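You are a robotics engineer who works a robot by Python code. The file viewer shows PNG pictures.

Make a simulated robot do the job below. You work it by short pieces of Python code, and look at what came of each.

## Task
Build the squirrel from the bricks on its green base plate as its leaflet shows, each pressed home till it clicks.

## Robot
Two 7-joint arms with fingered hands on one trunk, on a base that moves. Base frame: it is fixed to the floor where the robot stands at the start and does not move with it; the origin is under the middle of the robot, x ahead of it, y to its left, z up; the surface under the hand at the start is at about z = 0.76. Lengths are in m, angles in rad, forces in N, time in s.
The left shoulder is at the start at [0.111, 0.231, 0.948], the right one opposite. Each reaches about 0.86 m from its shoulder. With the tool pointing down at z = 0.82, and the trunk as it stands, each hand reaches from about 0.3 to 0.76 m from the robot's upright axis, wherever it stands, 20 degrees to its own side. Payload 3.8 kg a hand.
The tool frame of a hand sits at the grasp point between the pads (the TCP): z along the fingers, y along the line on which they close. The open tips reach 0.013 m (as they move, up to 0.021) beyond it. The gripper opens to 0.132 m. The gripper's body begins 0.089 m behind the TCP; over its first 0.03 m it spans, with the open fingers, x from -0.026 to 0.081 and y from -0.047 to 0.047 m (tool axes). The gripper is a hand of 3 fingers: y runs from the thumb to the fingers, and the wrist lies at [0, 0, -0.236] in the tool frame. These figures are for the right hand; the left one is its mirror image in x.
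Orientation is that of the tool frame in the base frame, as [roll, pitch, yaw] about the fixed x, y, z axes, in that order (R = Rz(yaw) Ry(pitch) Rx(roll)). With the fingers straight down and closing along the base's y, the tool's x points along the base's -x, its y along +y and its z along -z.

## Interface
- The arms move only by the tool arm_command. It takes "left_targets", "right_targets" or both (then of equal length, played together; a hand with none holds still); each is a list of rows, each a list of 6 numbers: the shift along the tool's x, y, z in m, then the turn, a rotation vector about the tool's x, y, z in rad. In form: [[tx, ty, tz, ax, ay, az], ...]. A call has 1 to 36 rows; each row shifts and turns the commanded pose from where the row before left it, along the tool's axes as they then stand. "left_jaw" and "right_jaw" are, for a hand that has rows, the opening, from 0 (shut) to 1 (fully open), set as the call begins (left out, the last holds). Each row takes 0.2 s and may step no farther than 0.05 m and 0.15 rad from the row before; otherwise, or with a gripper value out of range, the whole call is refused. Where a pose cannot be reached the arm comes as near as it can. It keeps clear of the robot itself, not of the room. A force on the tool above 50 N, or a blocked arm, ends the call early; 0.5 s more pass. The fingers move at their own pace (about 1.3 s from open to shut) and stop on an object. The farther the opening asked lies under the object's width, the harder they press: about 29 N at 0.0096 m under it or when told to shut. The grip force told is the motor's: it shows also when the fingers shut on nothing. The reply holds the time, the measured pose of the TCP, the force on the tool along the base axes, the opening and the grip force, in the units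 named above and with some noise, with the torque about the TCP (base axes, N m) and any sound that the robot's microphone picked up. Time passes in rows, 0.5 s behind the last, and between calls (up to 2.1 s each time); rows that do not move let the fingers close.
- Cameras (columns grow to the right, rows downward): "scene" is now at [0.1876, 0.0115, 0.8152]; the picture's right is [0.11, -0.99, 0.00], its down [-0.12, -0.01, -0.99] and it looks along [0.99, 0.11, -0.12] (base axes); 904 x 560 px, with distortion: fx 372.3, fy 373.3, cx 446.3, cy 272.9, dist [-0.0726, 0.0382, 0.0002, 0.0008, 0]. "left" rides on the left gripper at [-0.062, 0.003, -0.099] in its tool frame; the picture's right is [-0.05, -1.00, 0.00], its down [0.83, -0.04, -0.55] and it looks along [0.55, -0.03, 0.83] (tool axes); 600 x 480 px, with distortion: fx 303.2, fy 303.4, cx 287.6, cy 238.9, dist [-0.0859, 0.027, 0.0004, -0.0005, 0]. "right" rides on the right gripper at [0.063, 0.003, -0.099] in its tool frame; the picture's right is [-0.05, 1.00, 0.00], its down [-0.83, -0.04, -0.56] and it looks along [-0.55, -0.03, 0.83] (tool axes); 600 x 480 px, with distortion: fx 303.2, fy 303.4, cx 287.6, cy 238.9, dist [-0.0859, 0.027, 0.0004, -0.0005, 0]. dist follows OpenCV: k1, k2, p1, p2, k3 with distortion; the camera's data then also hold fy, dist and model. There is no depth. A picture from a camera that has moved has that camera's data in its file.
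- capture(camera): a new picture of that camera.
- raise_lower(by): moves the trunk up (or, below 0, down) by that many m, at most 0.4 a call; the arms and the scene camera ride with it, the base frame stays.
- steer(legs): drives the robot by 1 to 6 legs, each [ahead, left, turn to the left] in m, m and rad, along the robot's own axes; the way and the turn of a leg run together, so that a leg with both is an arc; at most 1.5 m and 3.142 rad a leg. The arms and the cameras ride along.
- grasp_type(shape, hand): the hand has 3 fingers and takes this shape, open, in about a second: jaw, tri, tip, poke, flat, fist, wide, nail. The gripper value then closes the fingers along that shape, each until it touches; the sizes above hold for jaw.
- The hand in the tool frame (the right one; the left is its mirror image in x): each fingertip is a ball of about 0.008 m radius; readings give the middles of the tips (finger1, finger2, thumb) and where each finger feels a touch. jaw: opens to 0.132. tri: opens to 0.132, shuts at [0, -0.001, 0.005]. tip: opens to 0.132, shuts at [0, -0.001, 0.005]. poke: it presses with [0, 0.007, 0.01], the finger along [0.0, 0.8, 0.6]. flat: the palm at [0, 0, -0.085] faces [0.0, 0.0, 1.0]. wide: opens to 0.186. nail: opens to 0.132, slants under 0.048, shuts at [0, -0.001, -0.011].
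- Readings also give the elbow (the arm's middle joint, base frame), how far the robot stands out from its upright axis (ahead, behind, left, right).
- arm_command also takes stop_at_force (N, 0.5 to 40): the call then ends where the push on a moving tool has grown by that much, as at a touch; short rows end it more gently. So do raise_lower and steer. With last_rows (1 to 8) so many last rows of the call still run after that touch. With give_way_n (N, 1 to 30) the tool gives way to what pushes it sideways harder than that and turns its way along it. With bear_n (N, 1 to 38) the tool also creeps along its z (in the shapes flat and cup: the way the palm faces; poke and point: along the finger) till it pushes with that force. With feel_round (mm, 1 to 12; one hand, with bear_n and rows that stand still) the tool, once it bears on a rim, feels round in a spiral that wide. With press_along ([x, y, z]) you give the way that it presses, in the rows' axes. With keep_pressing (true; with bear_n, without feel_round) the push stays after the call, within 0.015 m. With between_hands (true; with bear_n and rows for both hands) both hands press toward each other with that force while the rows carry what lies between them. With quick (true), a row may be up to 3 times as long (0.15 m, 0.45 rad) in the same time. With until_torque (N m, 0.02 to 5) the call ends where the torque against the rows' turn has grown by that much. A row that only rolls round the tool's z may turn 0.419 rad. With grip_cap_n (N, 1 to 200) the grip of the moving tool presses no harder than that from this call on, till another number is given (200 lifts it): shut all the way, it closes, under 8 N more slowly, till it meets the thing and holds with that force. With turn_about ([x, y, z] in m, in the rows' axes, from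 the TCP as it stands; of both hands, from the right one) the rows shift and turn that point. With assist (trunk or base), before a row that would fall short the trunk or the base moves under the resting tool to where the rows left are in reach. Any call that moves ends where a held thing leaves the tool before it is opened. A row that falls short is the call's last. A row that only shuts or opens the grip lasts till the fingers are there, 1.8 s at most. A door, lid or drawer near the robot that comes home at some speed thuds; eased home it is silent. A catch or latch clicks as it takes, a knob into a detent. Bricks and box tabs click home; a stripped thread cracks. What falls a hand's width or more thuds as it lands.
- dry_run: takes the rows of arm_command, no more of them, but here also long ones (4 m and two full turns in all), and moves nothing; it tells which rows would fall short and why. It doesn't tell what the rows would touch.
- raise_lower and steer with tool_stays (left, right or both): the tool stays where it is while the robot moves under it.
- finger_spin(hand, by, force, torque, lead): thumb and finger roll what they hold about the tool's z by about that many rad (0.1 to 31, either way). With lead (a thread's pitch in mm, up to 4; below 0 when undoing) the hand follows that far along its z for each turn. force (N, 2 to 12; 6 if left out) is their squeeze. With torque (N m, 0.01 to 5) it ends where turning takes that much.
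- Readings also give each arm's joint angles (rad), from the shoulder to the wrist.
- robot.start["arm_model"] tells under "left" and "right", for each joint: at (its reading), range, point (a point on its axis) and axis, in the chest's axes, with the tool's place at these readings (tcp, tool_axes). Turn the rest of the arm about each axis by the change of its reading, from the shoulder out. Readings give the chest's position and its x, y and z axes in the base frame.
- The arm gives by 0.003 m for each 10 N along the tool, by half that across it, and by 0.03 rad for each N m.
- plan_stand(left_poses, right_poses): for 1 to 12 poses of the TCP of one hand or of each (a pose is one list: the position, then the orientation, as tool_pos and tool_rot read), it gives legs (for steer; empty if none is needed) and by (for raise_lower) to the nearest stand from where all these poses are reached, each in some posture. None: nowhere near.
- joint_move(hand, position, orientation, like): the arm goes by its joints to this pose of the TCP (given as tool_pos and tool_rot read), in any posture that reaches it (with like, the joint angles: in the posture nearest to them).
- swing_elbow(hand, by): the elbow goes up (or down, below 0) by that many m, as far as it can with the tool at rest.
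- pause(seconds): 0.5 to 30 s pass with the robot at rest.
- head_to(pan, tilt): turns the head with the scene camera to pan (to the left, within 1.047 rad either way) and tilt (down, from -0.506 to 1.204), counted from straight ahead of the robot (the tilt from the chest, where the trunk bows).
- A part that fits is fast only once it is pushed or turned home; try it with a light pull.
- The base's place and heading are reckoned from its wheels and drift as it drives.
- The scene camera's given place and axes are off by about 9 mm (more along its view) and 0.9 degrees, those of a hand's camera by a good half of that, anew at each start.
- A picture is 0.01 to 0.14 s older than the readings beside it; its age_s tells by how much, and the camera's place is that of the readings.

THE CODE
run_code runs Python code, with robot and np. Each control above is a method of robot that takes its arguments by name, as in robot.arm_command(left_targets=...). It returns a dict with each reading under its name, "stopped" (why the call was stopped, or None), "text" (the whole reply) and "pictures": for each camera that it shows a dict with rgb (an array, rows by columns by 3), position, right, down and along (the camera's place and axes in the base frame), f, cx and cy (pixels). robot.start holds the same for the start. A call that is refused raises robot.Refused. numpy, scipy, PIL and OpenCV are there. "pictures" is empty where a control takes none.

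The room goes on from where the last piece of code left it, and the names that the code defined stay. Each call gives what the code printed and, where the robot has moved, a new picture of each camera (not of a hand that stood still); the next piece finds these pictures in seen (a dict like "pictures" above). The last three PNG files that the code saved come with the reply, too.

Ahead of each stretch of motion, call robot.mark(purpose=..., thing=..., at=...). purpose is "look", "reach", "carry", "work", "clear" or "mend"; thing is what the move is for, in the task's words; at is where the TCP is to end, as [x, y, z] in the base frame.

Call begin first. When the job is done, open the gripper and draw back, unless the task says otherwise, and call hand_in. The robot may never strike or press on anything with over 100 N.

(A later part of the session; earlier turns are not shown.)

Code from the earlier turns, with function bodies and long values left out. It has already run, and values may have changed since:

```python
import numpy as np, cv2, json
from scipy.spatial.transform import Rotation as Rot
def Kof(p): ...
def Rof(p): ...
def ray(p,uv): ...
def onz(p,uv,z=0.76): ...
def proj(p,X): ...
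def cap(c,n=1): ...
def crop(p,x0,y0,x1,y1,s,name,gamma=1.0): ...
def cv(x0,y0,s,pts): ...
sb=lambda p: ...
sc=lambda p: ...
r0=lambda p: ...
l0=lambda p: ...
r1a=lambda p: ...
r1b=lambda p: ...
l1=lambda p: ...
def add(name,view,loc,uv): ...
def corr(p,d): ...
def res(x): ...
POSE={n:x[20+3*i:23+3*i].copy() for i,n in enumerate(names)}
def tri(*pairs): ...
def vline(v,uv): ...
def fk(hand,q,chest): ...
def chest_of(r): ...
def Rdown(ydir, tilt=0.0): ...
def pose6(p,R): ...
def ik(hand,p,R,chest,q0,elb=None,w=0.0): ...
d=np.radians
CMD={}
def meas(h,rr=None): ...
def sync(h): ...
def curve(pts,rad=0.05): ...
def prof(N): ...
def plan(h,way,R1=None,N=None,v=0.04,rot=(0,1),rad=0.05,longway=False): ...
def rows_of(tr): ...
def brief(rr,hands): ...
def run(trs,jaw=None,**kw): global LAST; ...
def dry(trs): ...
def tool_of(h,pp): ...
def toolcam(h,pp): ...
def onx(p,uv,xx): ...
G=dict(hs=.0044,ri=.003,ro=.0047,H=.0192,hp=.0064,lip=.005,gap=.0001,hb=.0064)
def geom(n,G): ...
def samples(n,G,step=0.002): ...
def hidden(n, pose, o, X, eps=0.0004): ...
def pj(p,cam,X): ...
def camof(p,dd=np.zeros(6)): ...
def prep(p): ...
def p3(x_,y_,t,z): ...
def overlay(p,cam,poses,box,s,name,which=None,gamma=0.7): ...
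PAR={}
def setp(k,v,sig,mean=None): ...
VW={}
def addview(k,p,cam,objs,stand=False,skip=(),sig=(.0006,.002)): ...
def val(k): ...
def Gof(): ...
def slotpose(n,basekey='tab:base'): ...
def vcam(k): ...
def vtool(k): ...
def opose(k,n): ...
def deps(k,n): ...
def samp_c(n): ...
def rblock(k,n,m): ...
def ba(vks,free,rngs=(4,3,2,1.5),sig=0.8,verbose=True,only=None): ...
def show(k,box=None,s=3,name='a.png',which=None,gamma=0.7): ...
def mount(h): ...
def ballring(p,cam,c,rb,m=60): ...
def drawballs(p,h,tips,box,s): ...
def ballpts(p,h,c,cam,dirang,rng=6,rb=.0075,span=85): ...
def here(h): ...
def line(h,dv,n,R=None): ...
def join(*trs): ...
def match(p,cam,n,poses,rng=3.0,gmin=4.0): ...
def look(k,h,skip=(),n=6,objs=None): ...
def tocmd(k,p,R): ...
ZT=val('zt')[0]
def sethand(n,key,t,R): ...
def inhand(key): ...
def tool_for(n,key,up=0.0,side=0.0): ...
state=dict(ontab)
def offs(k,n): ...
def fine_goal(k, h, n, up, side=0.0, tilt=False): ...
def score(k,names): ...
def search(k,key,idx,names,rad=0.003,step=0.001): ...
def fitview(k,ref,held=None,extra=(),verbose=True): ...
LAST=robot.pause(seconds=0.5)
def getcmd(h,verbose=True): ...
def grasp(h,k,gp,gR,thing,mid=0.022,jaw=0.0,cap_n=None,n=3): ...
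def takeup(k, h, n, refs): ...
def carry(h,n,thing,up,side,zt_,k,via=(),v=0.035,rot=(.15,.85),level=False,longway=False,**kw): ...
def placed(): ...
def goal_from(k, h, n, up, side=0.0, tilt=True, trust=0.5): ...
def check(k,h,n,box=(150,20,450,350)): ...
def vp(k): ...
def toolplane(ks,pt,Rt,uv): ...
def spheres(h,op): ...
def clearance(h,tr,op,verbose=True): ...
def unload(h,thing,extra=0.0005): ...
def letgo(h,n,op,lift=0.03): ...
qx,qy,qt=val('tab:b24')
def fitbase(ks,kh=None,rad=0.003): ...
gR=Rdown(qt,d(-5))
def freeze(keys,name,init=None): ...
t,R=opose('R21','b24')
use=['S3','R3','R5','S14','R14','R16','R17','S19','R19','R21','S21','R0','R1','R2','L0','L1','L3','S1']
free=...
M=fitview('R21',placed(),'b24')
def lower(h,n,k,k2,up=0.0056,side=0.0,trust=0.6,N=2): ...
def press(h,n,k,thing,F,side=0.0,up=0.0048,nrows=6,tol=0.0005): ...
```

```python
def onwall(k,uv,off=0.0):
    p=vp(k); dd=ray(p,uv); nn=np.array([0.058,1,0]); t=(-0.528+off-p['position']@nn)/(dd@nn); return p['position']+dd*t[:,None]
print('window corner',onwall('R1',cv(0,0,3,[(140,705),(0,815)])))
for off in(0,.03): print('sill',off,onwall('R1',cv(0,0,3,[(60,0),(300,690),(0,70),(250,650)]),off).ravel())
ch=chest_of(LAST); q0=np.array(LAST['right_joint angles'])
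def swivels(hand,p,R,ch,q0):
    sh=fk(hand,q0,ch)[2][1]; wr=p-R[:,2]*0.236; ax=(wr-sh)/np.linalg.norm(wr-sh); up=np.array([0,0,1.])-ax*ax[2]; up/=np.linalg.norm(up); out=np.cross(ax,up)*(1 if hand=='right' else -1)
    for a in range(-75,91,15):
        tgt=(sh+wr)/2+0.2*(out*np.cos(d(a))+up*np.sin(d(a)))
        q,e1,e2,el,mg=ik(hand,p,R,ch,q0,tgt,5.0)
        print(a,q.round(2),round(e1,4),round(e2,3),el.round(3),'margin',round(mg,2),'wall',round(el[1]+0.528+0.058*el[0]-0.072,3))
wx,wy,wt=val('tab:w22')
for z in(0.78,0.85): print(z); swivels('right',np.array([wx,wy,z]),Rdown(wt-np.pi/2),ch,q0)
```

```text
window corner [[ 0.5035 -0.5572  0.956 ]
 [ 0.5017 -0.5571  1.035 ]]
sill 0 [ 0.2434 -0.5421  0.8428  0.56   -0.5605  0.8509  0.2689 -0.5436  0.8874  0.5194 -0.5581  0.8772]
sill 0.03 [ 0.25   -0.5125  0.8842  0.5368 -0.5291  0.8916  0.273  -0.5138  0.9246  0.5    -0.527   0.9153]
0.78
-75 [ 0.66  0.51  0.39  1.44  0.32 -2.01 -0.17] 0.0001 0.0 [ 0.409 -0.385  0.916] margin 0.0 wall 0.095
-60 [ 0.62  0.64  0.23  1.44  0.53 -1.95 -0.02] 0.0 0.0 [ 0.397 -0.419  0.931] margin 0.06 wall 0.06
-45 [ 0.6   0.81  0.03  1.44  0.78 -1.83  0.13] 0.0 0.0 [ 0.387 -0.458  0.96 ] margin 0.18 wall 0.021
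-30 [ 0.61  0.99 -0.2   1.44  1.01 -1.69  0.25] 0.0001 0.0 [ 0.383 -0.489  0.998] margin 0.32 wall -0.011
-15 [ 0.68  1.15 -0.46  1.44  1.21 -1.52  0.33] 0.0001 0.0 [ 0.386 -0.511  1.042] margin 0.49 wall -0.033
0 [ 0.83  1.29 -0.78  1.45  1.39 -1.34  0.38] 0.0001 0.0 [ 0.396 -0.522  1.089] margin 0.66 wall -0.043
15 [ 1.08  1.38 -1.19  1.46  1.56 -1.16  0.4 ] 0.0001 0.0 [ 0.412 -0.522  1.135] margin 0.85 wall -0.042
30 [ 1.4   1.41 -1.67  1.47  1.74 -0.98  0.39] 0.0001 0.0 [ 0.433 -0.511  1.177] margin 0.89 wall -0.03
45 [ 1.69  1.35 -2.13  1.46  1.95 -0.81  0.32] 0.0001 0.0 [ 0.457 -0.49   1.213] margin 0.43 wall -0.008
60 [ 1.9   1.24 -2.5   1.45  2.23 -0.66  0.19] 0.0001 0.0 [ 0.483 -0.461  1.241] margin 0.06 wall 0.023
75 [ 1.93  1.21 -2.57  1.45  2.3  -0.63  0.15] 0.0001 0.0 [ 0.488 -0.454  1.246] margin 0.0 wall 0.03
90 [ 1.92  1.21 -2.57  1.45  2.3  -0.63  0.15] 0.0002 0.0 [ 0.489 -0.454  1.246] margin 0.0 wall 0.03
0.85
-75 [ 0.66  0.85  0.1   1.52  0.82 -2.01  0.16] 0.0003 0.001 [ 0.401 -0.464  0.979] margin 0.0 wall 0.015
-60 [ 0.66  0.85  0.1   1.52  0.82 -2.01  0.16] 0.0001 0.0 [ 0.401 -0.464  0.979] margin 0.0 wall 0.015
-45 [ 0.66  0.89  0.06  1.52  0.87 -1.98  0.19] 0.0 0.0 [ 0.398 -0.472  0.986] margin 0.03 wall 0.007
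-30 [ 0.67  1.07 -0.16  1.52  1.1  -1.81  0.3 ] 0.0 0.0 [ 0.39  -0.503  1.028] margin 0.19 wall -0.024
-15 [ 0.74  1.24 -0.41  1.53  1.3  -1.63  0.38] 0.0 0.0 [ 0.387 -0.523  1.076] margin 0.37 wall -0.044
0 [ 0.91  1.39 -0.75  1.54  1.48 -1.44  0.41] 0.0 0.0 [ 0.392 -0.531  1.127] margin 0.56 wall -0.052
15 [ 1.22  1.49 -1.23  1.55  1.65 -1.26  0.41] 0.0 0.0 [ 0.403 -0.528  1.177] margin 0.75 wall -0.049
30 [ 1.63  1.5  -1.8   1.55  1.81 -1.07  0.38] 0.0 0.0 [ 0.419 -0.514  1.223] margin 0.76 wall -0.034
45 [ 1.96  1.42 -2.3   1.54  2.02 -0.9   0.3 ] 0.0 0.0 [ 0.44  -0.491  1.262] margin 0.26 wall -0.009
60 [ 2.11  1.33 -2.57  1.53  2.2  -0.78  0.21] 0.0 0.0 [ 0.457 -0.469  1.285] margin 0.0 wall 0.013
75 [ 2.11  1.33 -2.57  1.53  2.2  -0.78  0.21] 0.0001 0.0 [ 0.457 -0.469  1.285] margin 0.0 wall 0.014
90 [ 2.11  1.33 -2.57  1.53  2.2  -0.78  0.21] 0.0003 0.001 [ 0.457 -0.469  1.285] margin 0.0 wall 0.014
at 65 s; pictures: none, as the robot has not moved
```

```python
def swivel_of(hand,q,ch):
    pts=fk(hand,q,ch)[2]; sh,el,wr=pts[1],pts[3],pts[5]; ax=(wr-sh)/np.linalg.norm(wr-sh); up=np.array([0,0,1.])-ax*ax[2]; up/=np.linalg.norm(up); out=np.cross(ax,up)*(1 if hand=='right' else -1)
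    return np.degrees(np.arctan2((el-sh)@up,(el-sh)@out))
for q in([1.765,0.757,-1.452,1.979,1.567,-1.388,1.482],[1.627,0.564,-1.663,1.974,1.288,-1.225,-0.115],[1.625,0.635,-1.557,1.44,1.527,-1.237,-0.361],[1.682,0.386,-1.513,1.319,1.524,-1.302,1.056],[1.607,0.843,-1.56,1.667,1.414,-1.216,1.326],[1.576,1.07,-1.606,1.62,1.503,-1.117,-0.445],[1.676,0.649,-1.592,1.529,1.473,-1.19,-0.265]):
    print(round(swivel_of('right',q,ch),1),end=' ')
print()
def emulate(hand,tr,q,verbose=True):
    q=np.array(q,float); out=[]
    for p,R in tr:
        for it in range(6):
            P,Rq,pts,ax=fk(hand,q,ch); J=np.vstack([np.cross(ax,P-pts).T,ax.T]); e=np.r_[p-P,Rot.from_matrix(R@Rq.T).as_rotvec()]
            q=q+np.linalg.pinv(J)@e*min(1,0.3/max(np.abs(np.linalg.pinv(J)@e).max(),1e-9))
        el=fk(hand,q,ch)[2][3]; out.append((q.copy(),el))
    wl=[el[1]+0.528+0.058*el[0]-0.072 for _,el in out]
    if verbose: print('  end q',q.round(2),'elbow',el.round(3),'swivel',round(swivel_of(hand,q,ch)),'min elbow-wall mm',round(min(wl)*1000),'end',round(wl[-1]*1000))
    return out
sv=CMD['right']
CMD['right']=(np.array([0.7114,-0.1287,0.8171]),Rdown(d(-7))); emulate('right',plan('right',[[0.70,-0.17,0.835],[0.705,-0.235,0.835],[qx,qy,.815]],Rdown(qt,d(-5))),[1.613,0.824,-1.557,1.684,1.368,-1.258,1.375])
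CMD['right']=(np.array([0.717,-0.05,0.835]),sv[1])
for tl in(0,10,15,20,25):
    tr=plan('right',[[0.70,-0.25,0.875],[wx,wy+0.05,0.875],[wx,wy,0.84],[wx,wy,0.78]],Rdown(wt-np.pi/2,d(-tl)),rot=(0,.6))
    print(tl); emulate('right',tr,q0)
CMD['right']=sv
for z in(0.78,0.84): print(z); swivels('right',np.array([wx,wy,z]),Rdown(wt-np.pi/2,d(-15)),ch,q0)
```

```text
9.4 10.1 11.7 7.9 13.2 18.7 13.8 
  end q [ 1.55  1.07 -1.57  1.62  1.48 -1.14 -0.44] elbow [ 0.517 -0.434  1.165] swivel 17 min elbow-wall mm 48 end 52
0
  end q [ 1.36  1.41 -1.61  1.47  1.72 -1.01  0.39] elbow [ 0.43  -0.513  1.172] swivel 29 min elbow-wall mm -39 end -32
10
  end q [ 1.42  1.36 -1.68  1.53  1.51 -1.08  0.61] elbow [ 0.445 -0.503  1.175] swivel 29 min elbow-wall mm -28 end -21
15
  end q [ 1.45  1.33 -1.71  1.56  1.42 -1.13  0.7 ] elbow [ 0.455 -0.496  1.174] swivel 29 min elbow-wall mm -21 end -14
20
  end q [ 1.47  1.29 -1.75  1.57  1.35 -1.19  0.79] elbow [ 0.465 -0.488  1.172] swivel 30 min elbow-wall mm -13 end -5
25
  end q [ 1.49  1.25 -1.78  1.58  1.29 -1.24  0.86] elbow [ 0.475 -0.479  1.17 ] swivel 30 min elbow-wall mm -4 end 5
0.78
-75 [ 0.66  0.4   0.32  1.53 -0.03 -2.   -0.2 ] 0.0 0.0 [ 0.411 -0.351  0.9  ] margin 0.01 wall 0.129
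-60 [ 0.62  0.58  0.13  1.53  0.25 -1.98  0.01] 0.0 0.0 [ 0.4   -0.399  0.919] margin 0.03 wall 0.08
-45 [ 0.62  0.76 -0.08  1.53  0.52 -1.9   0.21] 0.0 0.0 [ 0.395 -0.442  0.949] margin 0.1 wall 0.037
-30 [ 0.66  0.94 -0.3   1.53  0.75 -1.79  0.37] 0.0 0.0 [ 0.396 -0.476  0.989] margin 0.22 wall 0.003
-15 [ 0.75  1.1  -0.57  1.54  0.96 -1.64  0.5 ] 0.0 0.0 [ 0.403 -0.499  1.036] margin 0.36 wall -0.019
0 [ 0.92  1.24 -0.89  1.55  1.13 -1.48  0.6 ] 0.0 0.0 [ 0.417 -0.51   1.085] margin 0.53 wall -0.029
15 [ 1.17  1.32 -1.3   1.55  1.29 -1.3   0.67] 0.0 0.0 [ 0.435 -0.508  1.133] margin 0.71 wall -0.027
30 [ 1.47  1.33 -1.74  1.56  1.43 -1.12  0.71] 0.0 0.0 [ 0.456 -0.495  1.177] margin 0.82 wall -0.012
45 [ 1.74  1.26 -2.16  1.55  1.59 -0.93  0.72] 0.0 0.0 [ 0.48  -0.47   1.215] margin 0.4 wall 0.013
60 [ 1.93  1.14 -2.5   1.54  1.78 -0.74  0.69] 0.0 0.0 [ 0.505 -0.437  1.244] margin 0.06 wall 0.048
75 [ 1.96  1.11 -2.57  1.54  1.83 -0.7   0.67] 0.0001 0.0 [ 0.51  -0.428  1.249] margin 0.0 wall 0.057
90 [ 1.96  1.11 -2.57  1.54  1.84 -0.7   0.67] 0.0002 0.0 [ 0.51  -0.428  1.249] margin 0.0 wall 0.057
0.84
-75 [ 0.68  0.87 -0.1   1.61  0.66 -2.01  0.27] 0.0004 0.001 [ 0.405 -0.464  0.982] margin 0.0 wall 0.016
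-60 [ 0.68  0.87 -0.11  1.61  0.66 -2.01  0.28] 0.0002 0.0 [ 0.405 -0.464  0.982] margin 0.0 wall 0.015
-45 [ 0.68  0.88 -0.11  1.61  0.66 -2.01  0.28] 0.0001 0.0 [ 0.405 -0.464  0.982] margin 0.0 wall 0.015
-30 [ 0.71  1.01 -0.26  1.61  0.83 -1.91  0.39] 0.0 0.0 [ 0.404 -0.487  1.014] margin 0.1 wall -0.008
-15 [ 0.8   1.18 -0.53  1.62  1.04 -1.75  0.51] 0.0 0.0 [ 0.406 -0.509  1.064] margin 0.26 wall -0.03
0 [ 0.99  1.32 -0.87  1.63  1.22 -1.57  0.6 ] 0.0 0.0 [ 0.414 -0.518  1.117] margin 0.44 wall -0.038
15 [ 1.29  1.41 -1.32  1.64  1.37 -1.38  0.65] 0.0 0.0 [ 0.427 -0.515  1.169] margin 0.63 wall -0.034
30 [ 1.65  1.41 -1.82  1.64  1.51 -1.19  0.68] 0.0 0.0 [ 0.444 -0.499  1.217] margin 0.74 wall -0.017
45 [ 1.95  1.32 -2.27  1.63  1.67 -0.99  0.68] 0.0 0.0 [ 0.465 -0.473  1.258] margin 0.29 wall 0.01
60 [ 2.11  1.21 -2.57  1.62  1.83 -0.83  0.64] 0.0 0.0 [ 0.484 -0.442  1.286] margin 0.0 wall 0.042
75 [ 2.11  1.21 -2.57  1.62  1.83 -0.83  0.64] 0.0001 0.0 [ 0.484 -0.442  1.286] margin 0.0 wall 0.042
90 [ 2.11  1.21 -2.57  1.62  1.83 -0.83  0.64] 0.0003 0.001 [ 0.484 -0.442  1.286] margin 0.0 wall 0.042
at 65 s; pictures: none, as the robot has not moved
```

```python
def q_at_swivel(hand,p,R,q0,a):
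    sh=fk(hand,q0,ch)[2][1]; wr=p-R[:,2]*0.236; ax=(wr-sh)/np.linalg.norm(wr-sh); up=np.array([0,0,1.])-ax*ax[2]; up/=np.linalg.norm(up); out=np.cross(ax,up)*(1 if hand=='right' else -1)
    return ik(hand,p,R,ch,q0,(sh+wr)/2+0.2*(out*np.cos(d(a))+up*np.sin(d(a))),5.0)
CMD['right']=(np.array([0.717,-0.05,0.835]),sv[1])
for a in(14,30,38,45):
    q,_,_,el,mg=q_at_swivel('right',*CMD['right'],q0,a); print('swivel',a,q.round(2),el.round(3))
    for tl in(12,):
        tr=plan('right',[[0.70,-0.25,0.872],[wx,wy+0.05,0.872],[wx,wy,0.84],[wx,wy,0.78]],Rdown(wt-np.pi/2,d(-tl)),rot=(0,.6))
        o=emulate('right',tr,q); print('   min j3',min(x[0][2] for x in o).round(2)); 
clearance('right',tr,0.046)
CMD['right']=sv
```

```text
swivel 14 [ 1.7   0.66 -1.58  1.55  1.49 -1.22 -0.26] [ 0.576 -0.309  1.164]
  end q [ 1.44  1.35 -1.7   1.54  1.48 -1.09  0.65] elbow [ 0.449 -0.5    1.175] swivel 30 min elbow-wall mm -25 end -18
   min j3 -1.7
swivel 30 [ 1.89  0.64 -1.85  1.55  1.67 -1.02 -0.26] [ 0.578 -0.286  1.214]
  end q [ 1.73  1.28 -2.15  1.54  1.65 -0.9   0.65] elbow [ 0.474 -0.476  1.215] swivel 44 min elbow-wall mm -1 end 8
   min j3 -2.15
swivel 38 [ 1.98  0.61 -1.98  1.55  1.77 -0.92 -0.28] [ 0.577 -0.27   1.236]
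  end q [ 1.86  1.22 -2.38  1.53  1.77 -0.78  0.63] elbow [ 0.49  -0.456  1.235] swivel 54 min elbow-wall mm 19 end 28
   min j3 -2.38
swivel 45 [ 2.05  0.57 -2.09  1.55  1.87 -0.83 -0.31] [ 0.575 -0.254  1.254]
  end q [ 1.96  1.13 -2.57  1.53  1.91 -0.67  0.58] elbow [ 0.505 -0.434  1.25 ] swivel 63 min elbow-wall mm 44 end 51
   min j3 -2.6
clear mm: back wall 32 right wall 78 sticks 17 rows 22
at 65 s; pictures: none, as the robot has not moved
```

```python
unload('right',"brown 2x4 brick",0.0008)
letgo('right','b24',0.076,0.033)
robot.mark(purpose="reach", thing="white 2x2 brick", at=[float(wx),float(wy),0.78])
LAST=robot.swing_elbow(hand='right',by=0.075); brief(LAST,['right'])
gR=Rdown(wt-np.pi/2,d(-12))
tr=plan('right',[[0.705,-0.12,0.87],[0.695,-0.29,0.872]],gR,v=0.035,rot=(0,1))
clearance('right',tr,0.06); o=emulate('right',tr,LAST['right_joint angles'])
rr=run({'right':tr},jaw={'right':0.046})
tr2=plan('right',[[wx,wy+0.03,0.872],[wx,wy,0.825]],gR,v=0.035,rad=0.04)
clearance('right',tr2,0.046); o=emulate('right',tr2,LAST['right_joint angles'])
look('R24','right',objs=state); look('S24','scene',['w22'],objs=state); fitbase('S24')
M=fitview('R24',['k12','op24']); show('R24',(150,100,450,400),4)
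```

```text
aim right [ 0.7185 -0.0514  0.789 ] - tracked mm [  1.8  -1.4 -20.6]
t 65.8 stopped: None | chest [0.2175, 0.0001, 1.1603] robot [0.2143, 0.0005, -0.002] out [0.535, 0.28, 0.623, 0.376]
  right [ 0.7193 -0.0508  0.8038] d_cmd mm [ 2.6 -0.7  1. ] deg [ 0.21 -0.21 -0.23] F [1.5, 1.2, 2.5] T [0.0, 0.02, -0.01] open 0.0575 grip 28.5
   q [1.656, 0.639, -1.593, 1.517, 1.442, -1.178, -0.258] elbow [0.5777, -0.307, 1.1432] tips [[0.0118, 0.0374, 0.0047], [-0.0116, 0.0375, 0.005], [-0.0001, -0.0372, 0.0036]]
  >> right_touch: [[0.0124, 0.0314, 0.0057], [-0.0105, 0.0322, 0.0049], [0.0, -0.0317, 0.0031]]
  >> right joints allow a turn about the tool's z of: [3.316, -2.618]
t 67.9 stopped: None | chest [0.2178, -0.0, 1.1606] robot [0.2143, 0.0004, -0.004] out [0.534, 0.28, 0.623, 0.382]
  right [ 0.7179 -0.053   0.8368] d_cmd mm [ 1.2 -2.9  1. ] deg [ 0.33 -0.04 -0.05] F [0.0, 0.0, -0.3] T [0.0, 0.03, 0.01] open 0.0754 grip 0.0
   q [1.695, 0.677, -1.56, 1.566, 1.478, -1.227, -0.257] elbow [0.5764, -0.3158, 1.1596] tips [[0.012, 0.0447, 0.0045], [-0.0118, 0.0459, 0.0048], [0.0001, -0.0469, 0.0036]]
  >> right joints allow a turn about the tool's z of: [3.316, -2.618]
t 68.9 stopped: None | chest [0.218, 0.0003, 1.16] robot [0.2143, 0.0004, -0.004] out [0.534, 0.28, 0.623, 0.347]
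  right [ 0.7173 -0.0532  0.8351] d_cmd mm [ 0.6 -3.1 -0.7] deg [ 0.21 -0.09 -0.18] F [-0.7, -0.1, 0.4] T [0.02, 0.01, 0.03] open 0.0754 grip 0.2
   q [1.974, 0.623, -1.965, 1.564, 1.754, -0.923, -0.269] elbow [0.5786, -0.2768, 1.2323] tips [[0.012, 0.0447, 0.0045], [-0.0118, 0.0459, 0.0048], [0.0001, -0.0469, 0.0036]]
clear mm: back wall 29 right wall 252 sticks 46 rows 14
  end q [ 2.12  1.03 -2.27  1.74  1.82 -1.01  0.98] elbow [ 0.521 -0.389  1.293] swivel 46 min elbow-wall mm 97 end 97
t 72.2 stopped: None | chest [0.2193, -0.0006, 1.1619] robot [0.2143, 0.0004, -0.004] out [0.55, 0.28, 0.623, 0.482]
  right [ 0.6962 -0.2908  0.8706] d_cmd mm [ 1.2 -0.8 -1.4] deg [ 0.2   0.02 -0.07] F [-0.1, 0.7, 0.0] T [-0.02, 0.0, 0.06] open 0.0456 grip 0.1
   q [2.046, 1.07, -2.161, 1.74, 1.759, -1.075, 1.002] elbow [0.5188, -0.401, 1.2795] tips [[0.0122, 0.0295, 0.0054], [-0.0121, 0.0309, 0.0048], [-0.0001, -0.0324, 0.003]]
  >> right joints allow a turn about the tool's z of: [2.094, -4.014]
clear mm: back wall 31 right wall 78 sticks 17 rows 9
  end q [ 1.9   1.33 -2.25  1.6   1.71 -0.94  0.62] elbow [ 0.464 -0.476  1.249] swivel 45 min elbow-wall mm 7 end 7
base [ 0.716  -0.0831  1.508 ] moved [ 0.4 -1.3 -3.7] S24/o26:156,0.43 S24/b24:206,0.24 S24/os22:107,0.26 S24/base:246,0.24
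R24 op24:319,0.18 k12:43,0.17
   vision-cmd mm [ 0.   -1.46 -1.91] deg [ 0.19 -0.15 -0.2 ]
at 72 s; pictures: scene, right, a.png
```

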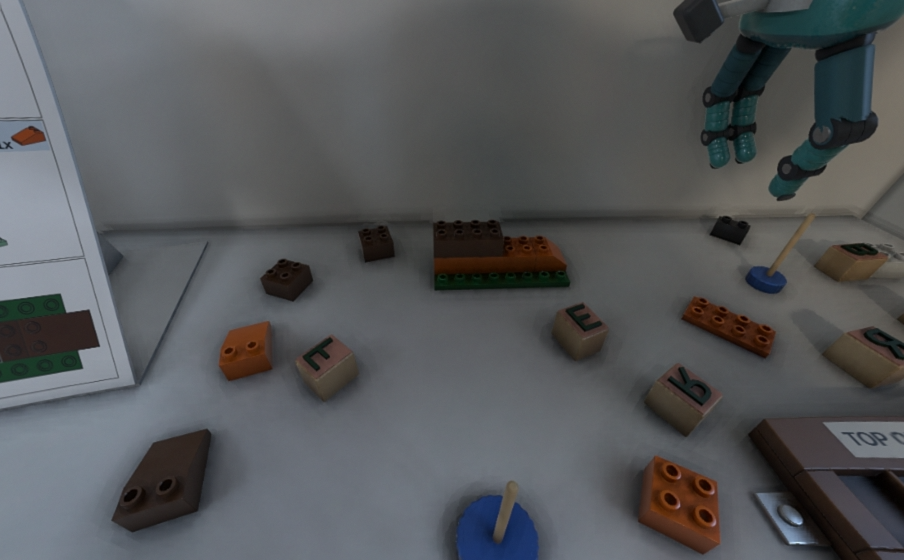

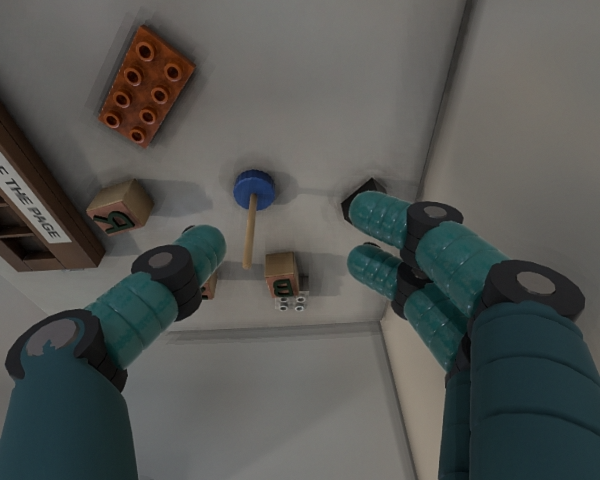

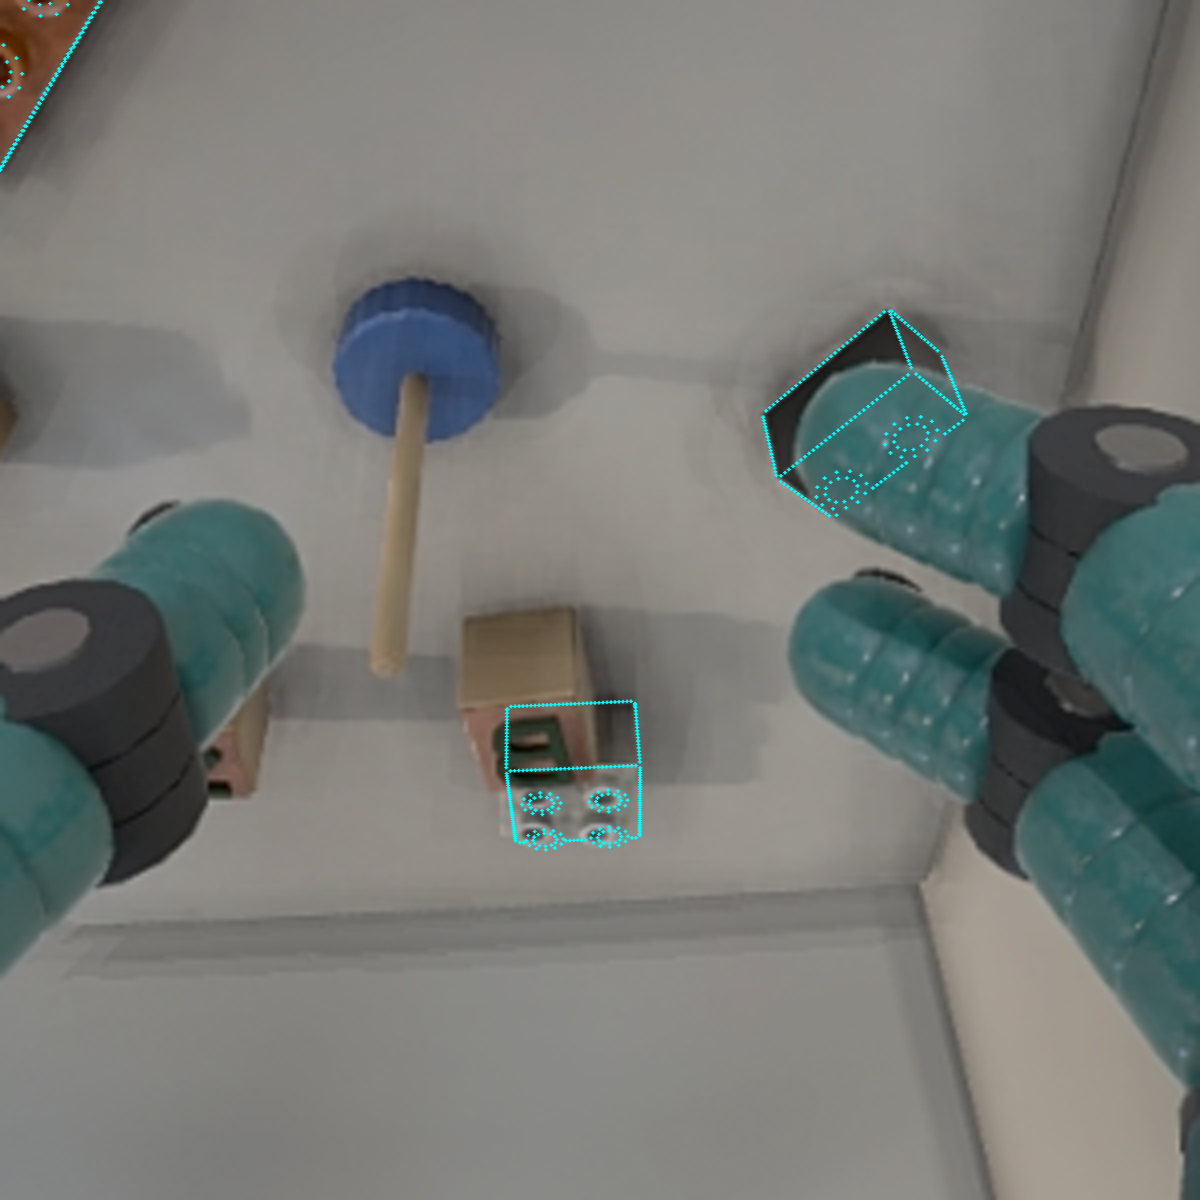

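```python
p=getcmd('right')
qn=np.array(LAST['right_joint angles']); ch=chest_of(LAST)
q,_,_,el,mg=q_at_swivel('right',*CMD['right'],qn,54); print(q.round(2),el); o=emulate('right',tr2,q)
search('R24','tab:w22',(0,1),['w22'],0.002); M=ba(['R24'],['tab:w22'],rngs=(2,1.5),only=['w22'])
LAST=robot.swing_elbow(hand='right',by=0.032); brief(LAST,['right'])
wx,wy,wt=val('tab:w22'); gR=Rdown(wt-np.pi/2,d(-12))
tr2=plan('right',[[wx,wy+0.03,0.872],[wx,wy-0.002,0.822]],gR,v=0.03,rad=0.04); tr2+=[tr2[-1]]
c=clearance('right',tr2,0.046); o=emulate('right',tr2,LAST['right_joint angles'])
if min(el[1]+0.528+0.058*el[0]-0.072 for _,el in o)>0.025:
    rr=run({'right':tr2})
    look('R25','right',objs=state); crop(VW['R25']['p'],150,60,450,330,4,'b.png',1.0); show('R25',(150,60,450,330),4)
```

```text
aim right [ 0.697  -0.2914  0.8712] - tracked mm [ 2.  -1.4 -0.8]
[ 2.21  0.96 -2.42  1.74  1.92 -0.91  0.95] [ 0.5264 -0.3672  1.3126]
  end q [ 2.05  1.23 -2.52  1.6   1.85 -0.8   0.59] elbow [ 0.483 -0.452  1.274] swivel 56 min elbow-wall mm 32 end 32
R24/w22:123,0.36
tab:w22 [ 678.3 -460.6 1400.2] +- [ 0.2  0.2 13.8]
t 73.3 stopped: None | chest [0.2198, -0.0008, 1.1616] robot [0.2143, 0.0004, -0.004] out [0.55, 0.28, 0.623, 0.449]
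  right [ 0.6948 -0.2913  0.8719] d_cmd mm [-0.2 -1.3 -0.1] deg [ 0.25 -0.05 -0.17] F [0.6, -0.1, -0.8] T [-0.01, -0.02, 0.03] open 0.0456 grip 0.0
   q [2.19, 0.981, -2.384, 1.738, 1.899, -0.929, 0.956] elbow [0.5234, -0.3726, 1.3054] tips [[0.0122, 0.0295, 0.0054], [-0.0121, 0.0309, 0.0048], [-0.0001, -0.0324, 0.003]]
clear mm: back wall 31 right wall 77 sticks 17 rows 11
  end q [ 2.02  1.24 -2.49  1.58  1.86 -0.82  0.67] elbow [ 0.484 -0.454  1.269] swivel 55 min elbow-wall mm 30 end 30
t 75.5 stopped: None | chest [0.2182, -0.0007, 1.1624] robot [0.2143, 0.0004, -0.004] out [0.534, 0.28, 0.623, 0.559]
  right [ 0.6774 -0.4646  0.821 ] d_cmd mm [-0.9 -2.  -1. ] deg [ 0.12 -0.11  0.18] F [0.1, -0.2, 0.1] T [0.03, 0.02, 0.02] open 0.0456 grip 0.0
   q [1.812, 1.353, -2.14, 1.59, 1.677, -0.995, 0.705] elbow [0.4603, -0.4854, 1.2387] tips [[0.0122, 0.0295, 0.0054], [-0.0121, 0.0309, 0.0048], [-0.0001, -0.0324, 0.003]]
  >> right joints allow a turn about the tool's z of: [2.269, -3.665]
at 76 s; pictures: scene, right, b.png, a.png
```

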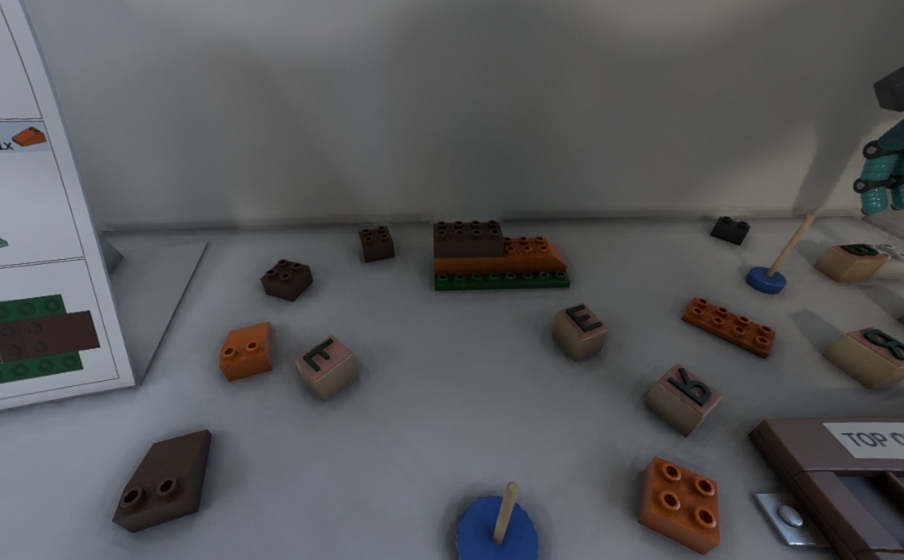

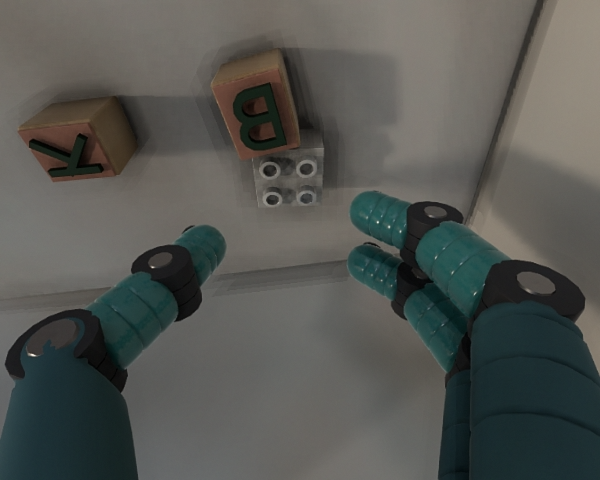

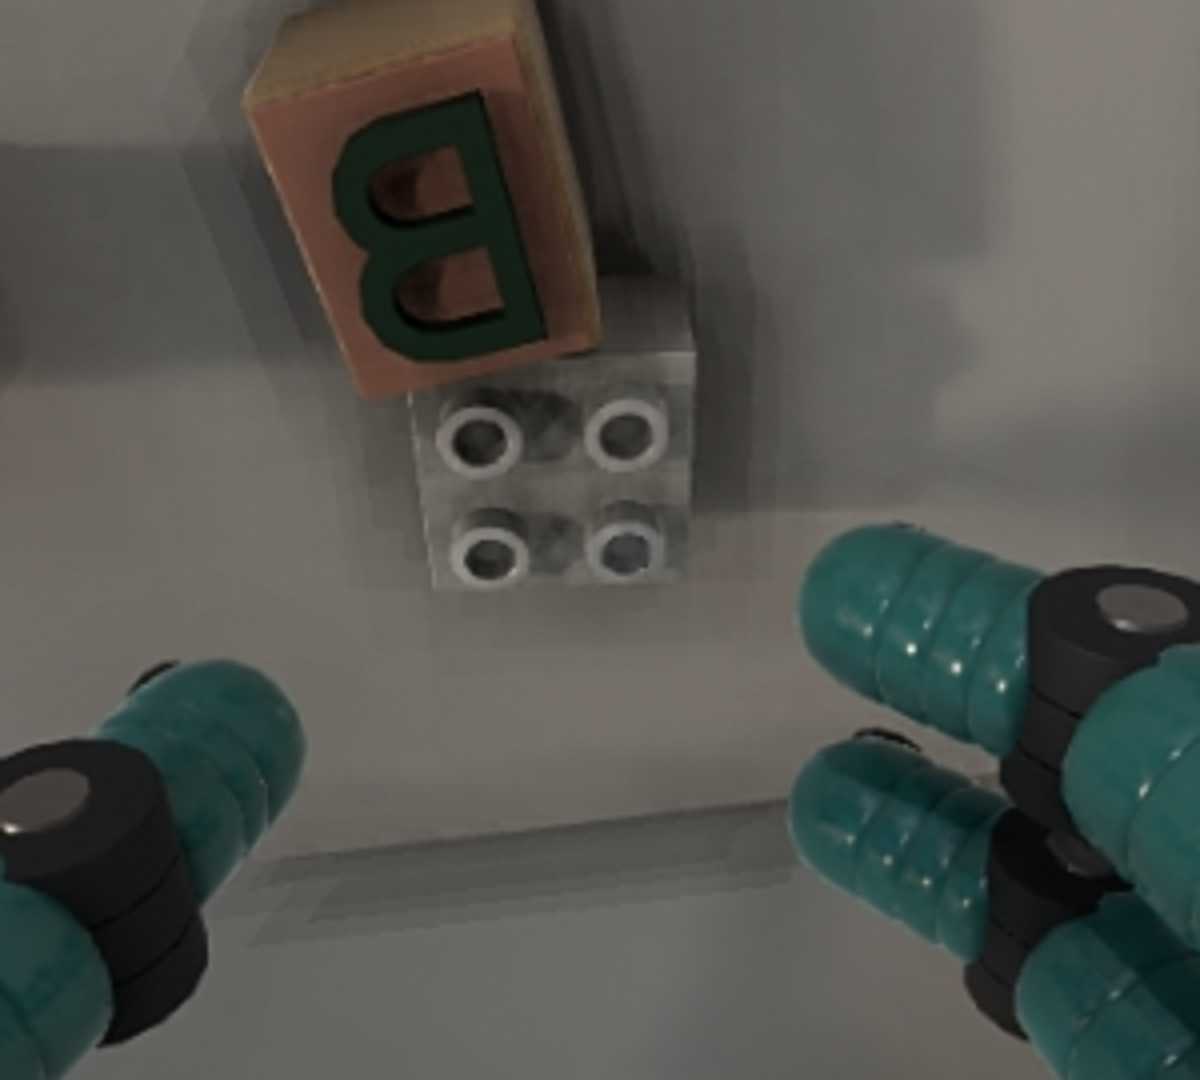

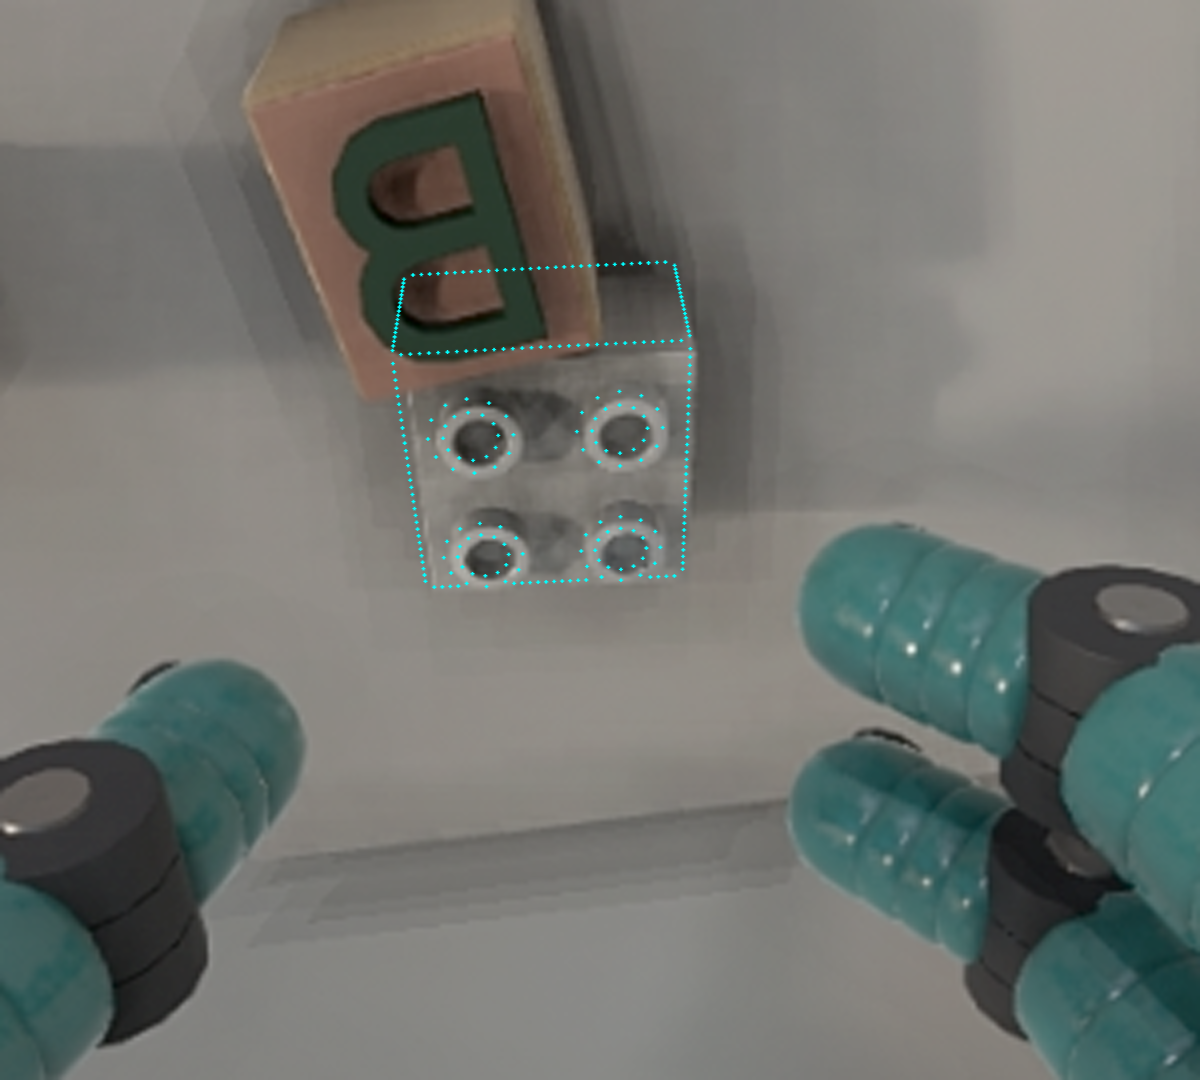

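```python
pv,Rv=vtool('R25'); PAR['v:R25'][0][:3]=CMD['right'][0]+[0.0005,-0.0014,-0.001]-pv
PAR['tab:w22'][1][:]=val('tab:w22'); search('R25','tab:w22',(0,1),['w22'],0.002,0.0005)
M=ba(['R25'],['tab:w22'],rngs=(2,1.5,1.5),only=['w22']); show('R25',(150,60,450,330),4)
wx,wy,wt=val('tab:w22'); t,R=opose('R25','w22')
Bc=onz(vp('R25'),cv(150,60,4,[(365,398),(595,345),(515,38),(250,105)]),ZT+0.028); print('B top corners in brick frame',(Bc-t)@R*1000)
gR=Rdown(wt-np.pi/2,d(-12)); gp=t+R@[-0.0025,0,0.0132]-gR@[0,0,0.0047]
o=emulate('right',plan('right',[gp],gR),LAST['right_joint angles'])
```

```text
R25/w22:159,0.31
tab:w22 [ 680.2 -462.3 1396.4] +- [0.1 0.1 4.9]
B top corners in brick frame [[16.7286 18.5563 28.    ]
 [21.3174 -4.6547 28.    ]
 [49.5988  1.4112 28.    ]
 [45.5261 24.2857 28.    ]]
  end q [ 1.72  1.28 -2.14  1.52  1.67 -0.92  0.73] elbow [ 0.478 -0.476  1.214] swivel 44 min elbow-wall mm -1 end 8
at 76 s; pictures: a.png
```

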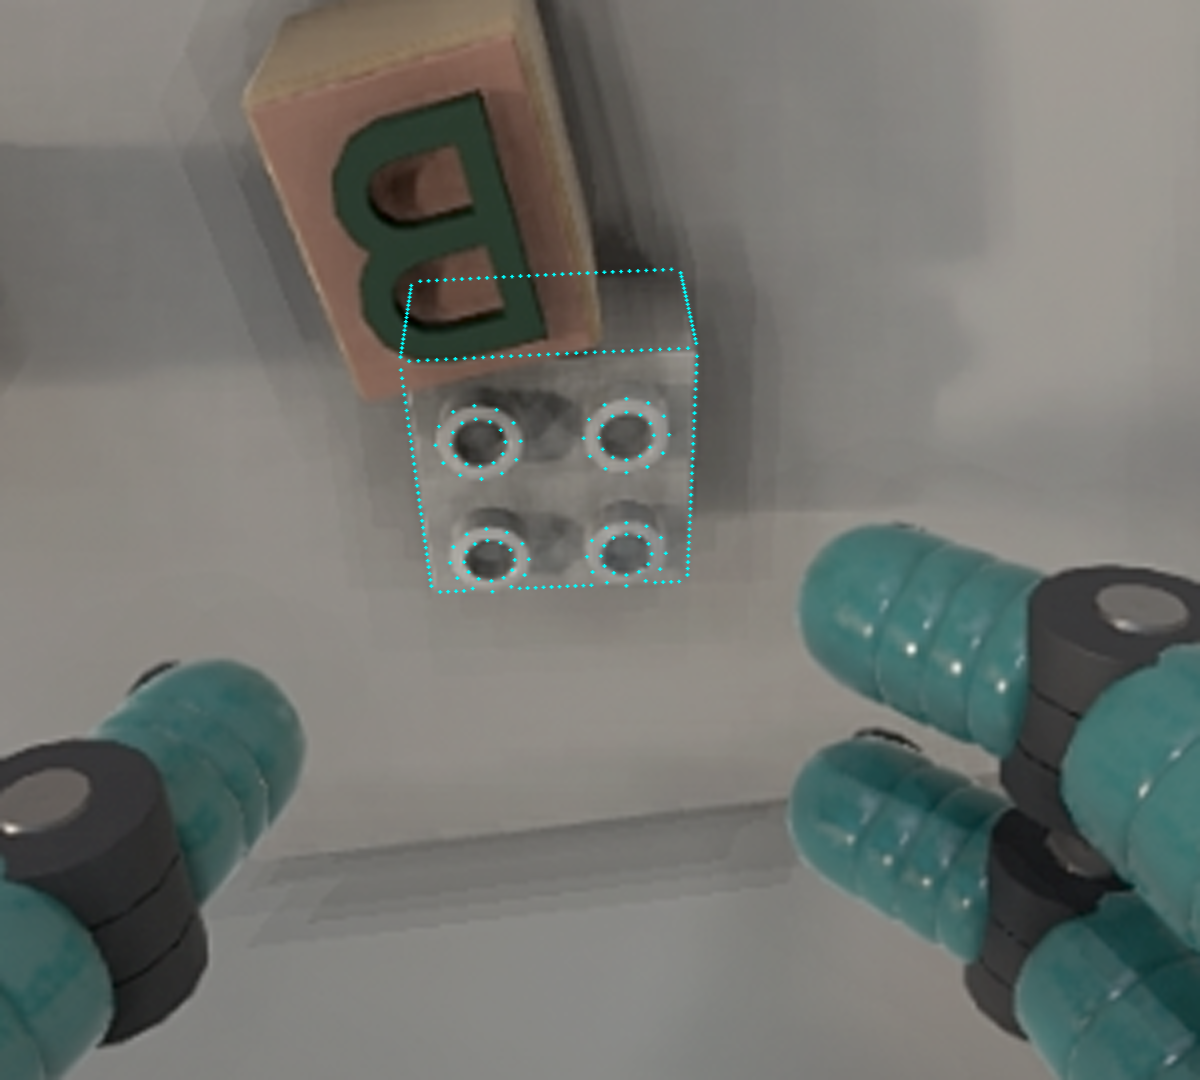

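```python
if grasp('right','R25',gp,gR,"white 2x2 brick"):
    look('R26','right',objs=state); pv,Rv=vtool('R26'); PAR['v:R26'][0][:3]=gp-pv
    pv,Rv=vtool('R26'); t,R=opose('R26','w22'); sethand('w22','hand:w22',Rv.T@(t-pv),Rv.T@R); state['w22']='hand:w22'; VW['R26']['objs']=dict(state)
    search('R26','hand:w22',(0,1),['w22'],0.003,0.00075); M=ba(['R26'],['hand:w22'],rngs=(4,3,2,1.5),only=['w22'])
    t,R=inhand('hand:w22'); print((t*1000).round(2),np.degrees(Rot.from_matrix(R).as_euler('xyz')).round(2)); show('R26',(150,100,450,350),4)
```

```text
t 77.8 stopped: None | chest [0.2184, -0.0007, 1.1621] robot [0.2143, 0.0004, -0.004] out [0.539, 0.28, 0.623, 0.546]
  right [ 0.6816 -0.4629  0.7798] d_cmd mm [ 2.1 -0.5 -0.3] deg [ 0.26 -0.06  0.09] F [-0.2, -0.4, -0.2] T [-0.02, 0.01, -0.04] open 0.0456 grip 0.0
   q [1.731, 1.265, -2.161, 1.503, 1.696, -0.911, 0.709] elbow [0.4781, -0.4738, 1.2157] tips [[0.0122, 0.0295, 0.0054], [-0.0121, 0.0309, 0.0048], [-0.0001, -0.0324, 0.003]]
  >> right joints allow a turn about the tool's z of: [2.269, -3.665]
t 79.4 stopped: None | chest [0.2184, -0.0007, 1.1621] robot [0.2143, 0.0004, -0.004] out [0.534, 0.28, 0.623, 0.546]
  right [ 0.6815 -0.4629  0.7798] d_cmd mm [ 2.  -0.5 -0.3] deg [ 0.26 -0.06  0.09] F [0.6, -0.4, 0.5] T [0.02, 0.0, 0.01] open 0.0279 grip 29.8
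   q [1.731, 1.265, -2.161, 1.503, 1.696, -0.911, 0.709] elbow [0.4781, -0.4738, 1.2157] tips [[0.0122, 0.0219, 0.0045], [-0.0116, 0.0223, 0.0048], [0.0005, -0.0195, 0.0036]]
  >> left_mean force: [0.08, -0.05, -0.01]
  >> right_mean force: [0.15, 0.0, 0.24]
  >> right_touch: [[0.011, 0.0167, 0.0046], [-0.0118, 0.0169, 0.0057], [-0.0001, -0.0153, 0.0034]]
  >> right joints allow a turn about the tool's z of: [2.269, -3.665]
R26/w22:131,0.21
hand:w22 [   4.4    0.6   15.8 3155.1  -13.6 -320.5] +- [ 0.3  0.2  0.3  7.4  8.7 10.6]
[ 4.36  0.63 15.83] [-178.32   11.61   -0.32]
at 79 s; pictures: scene, right, a.png
```

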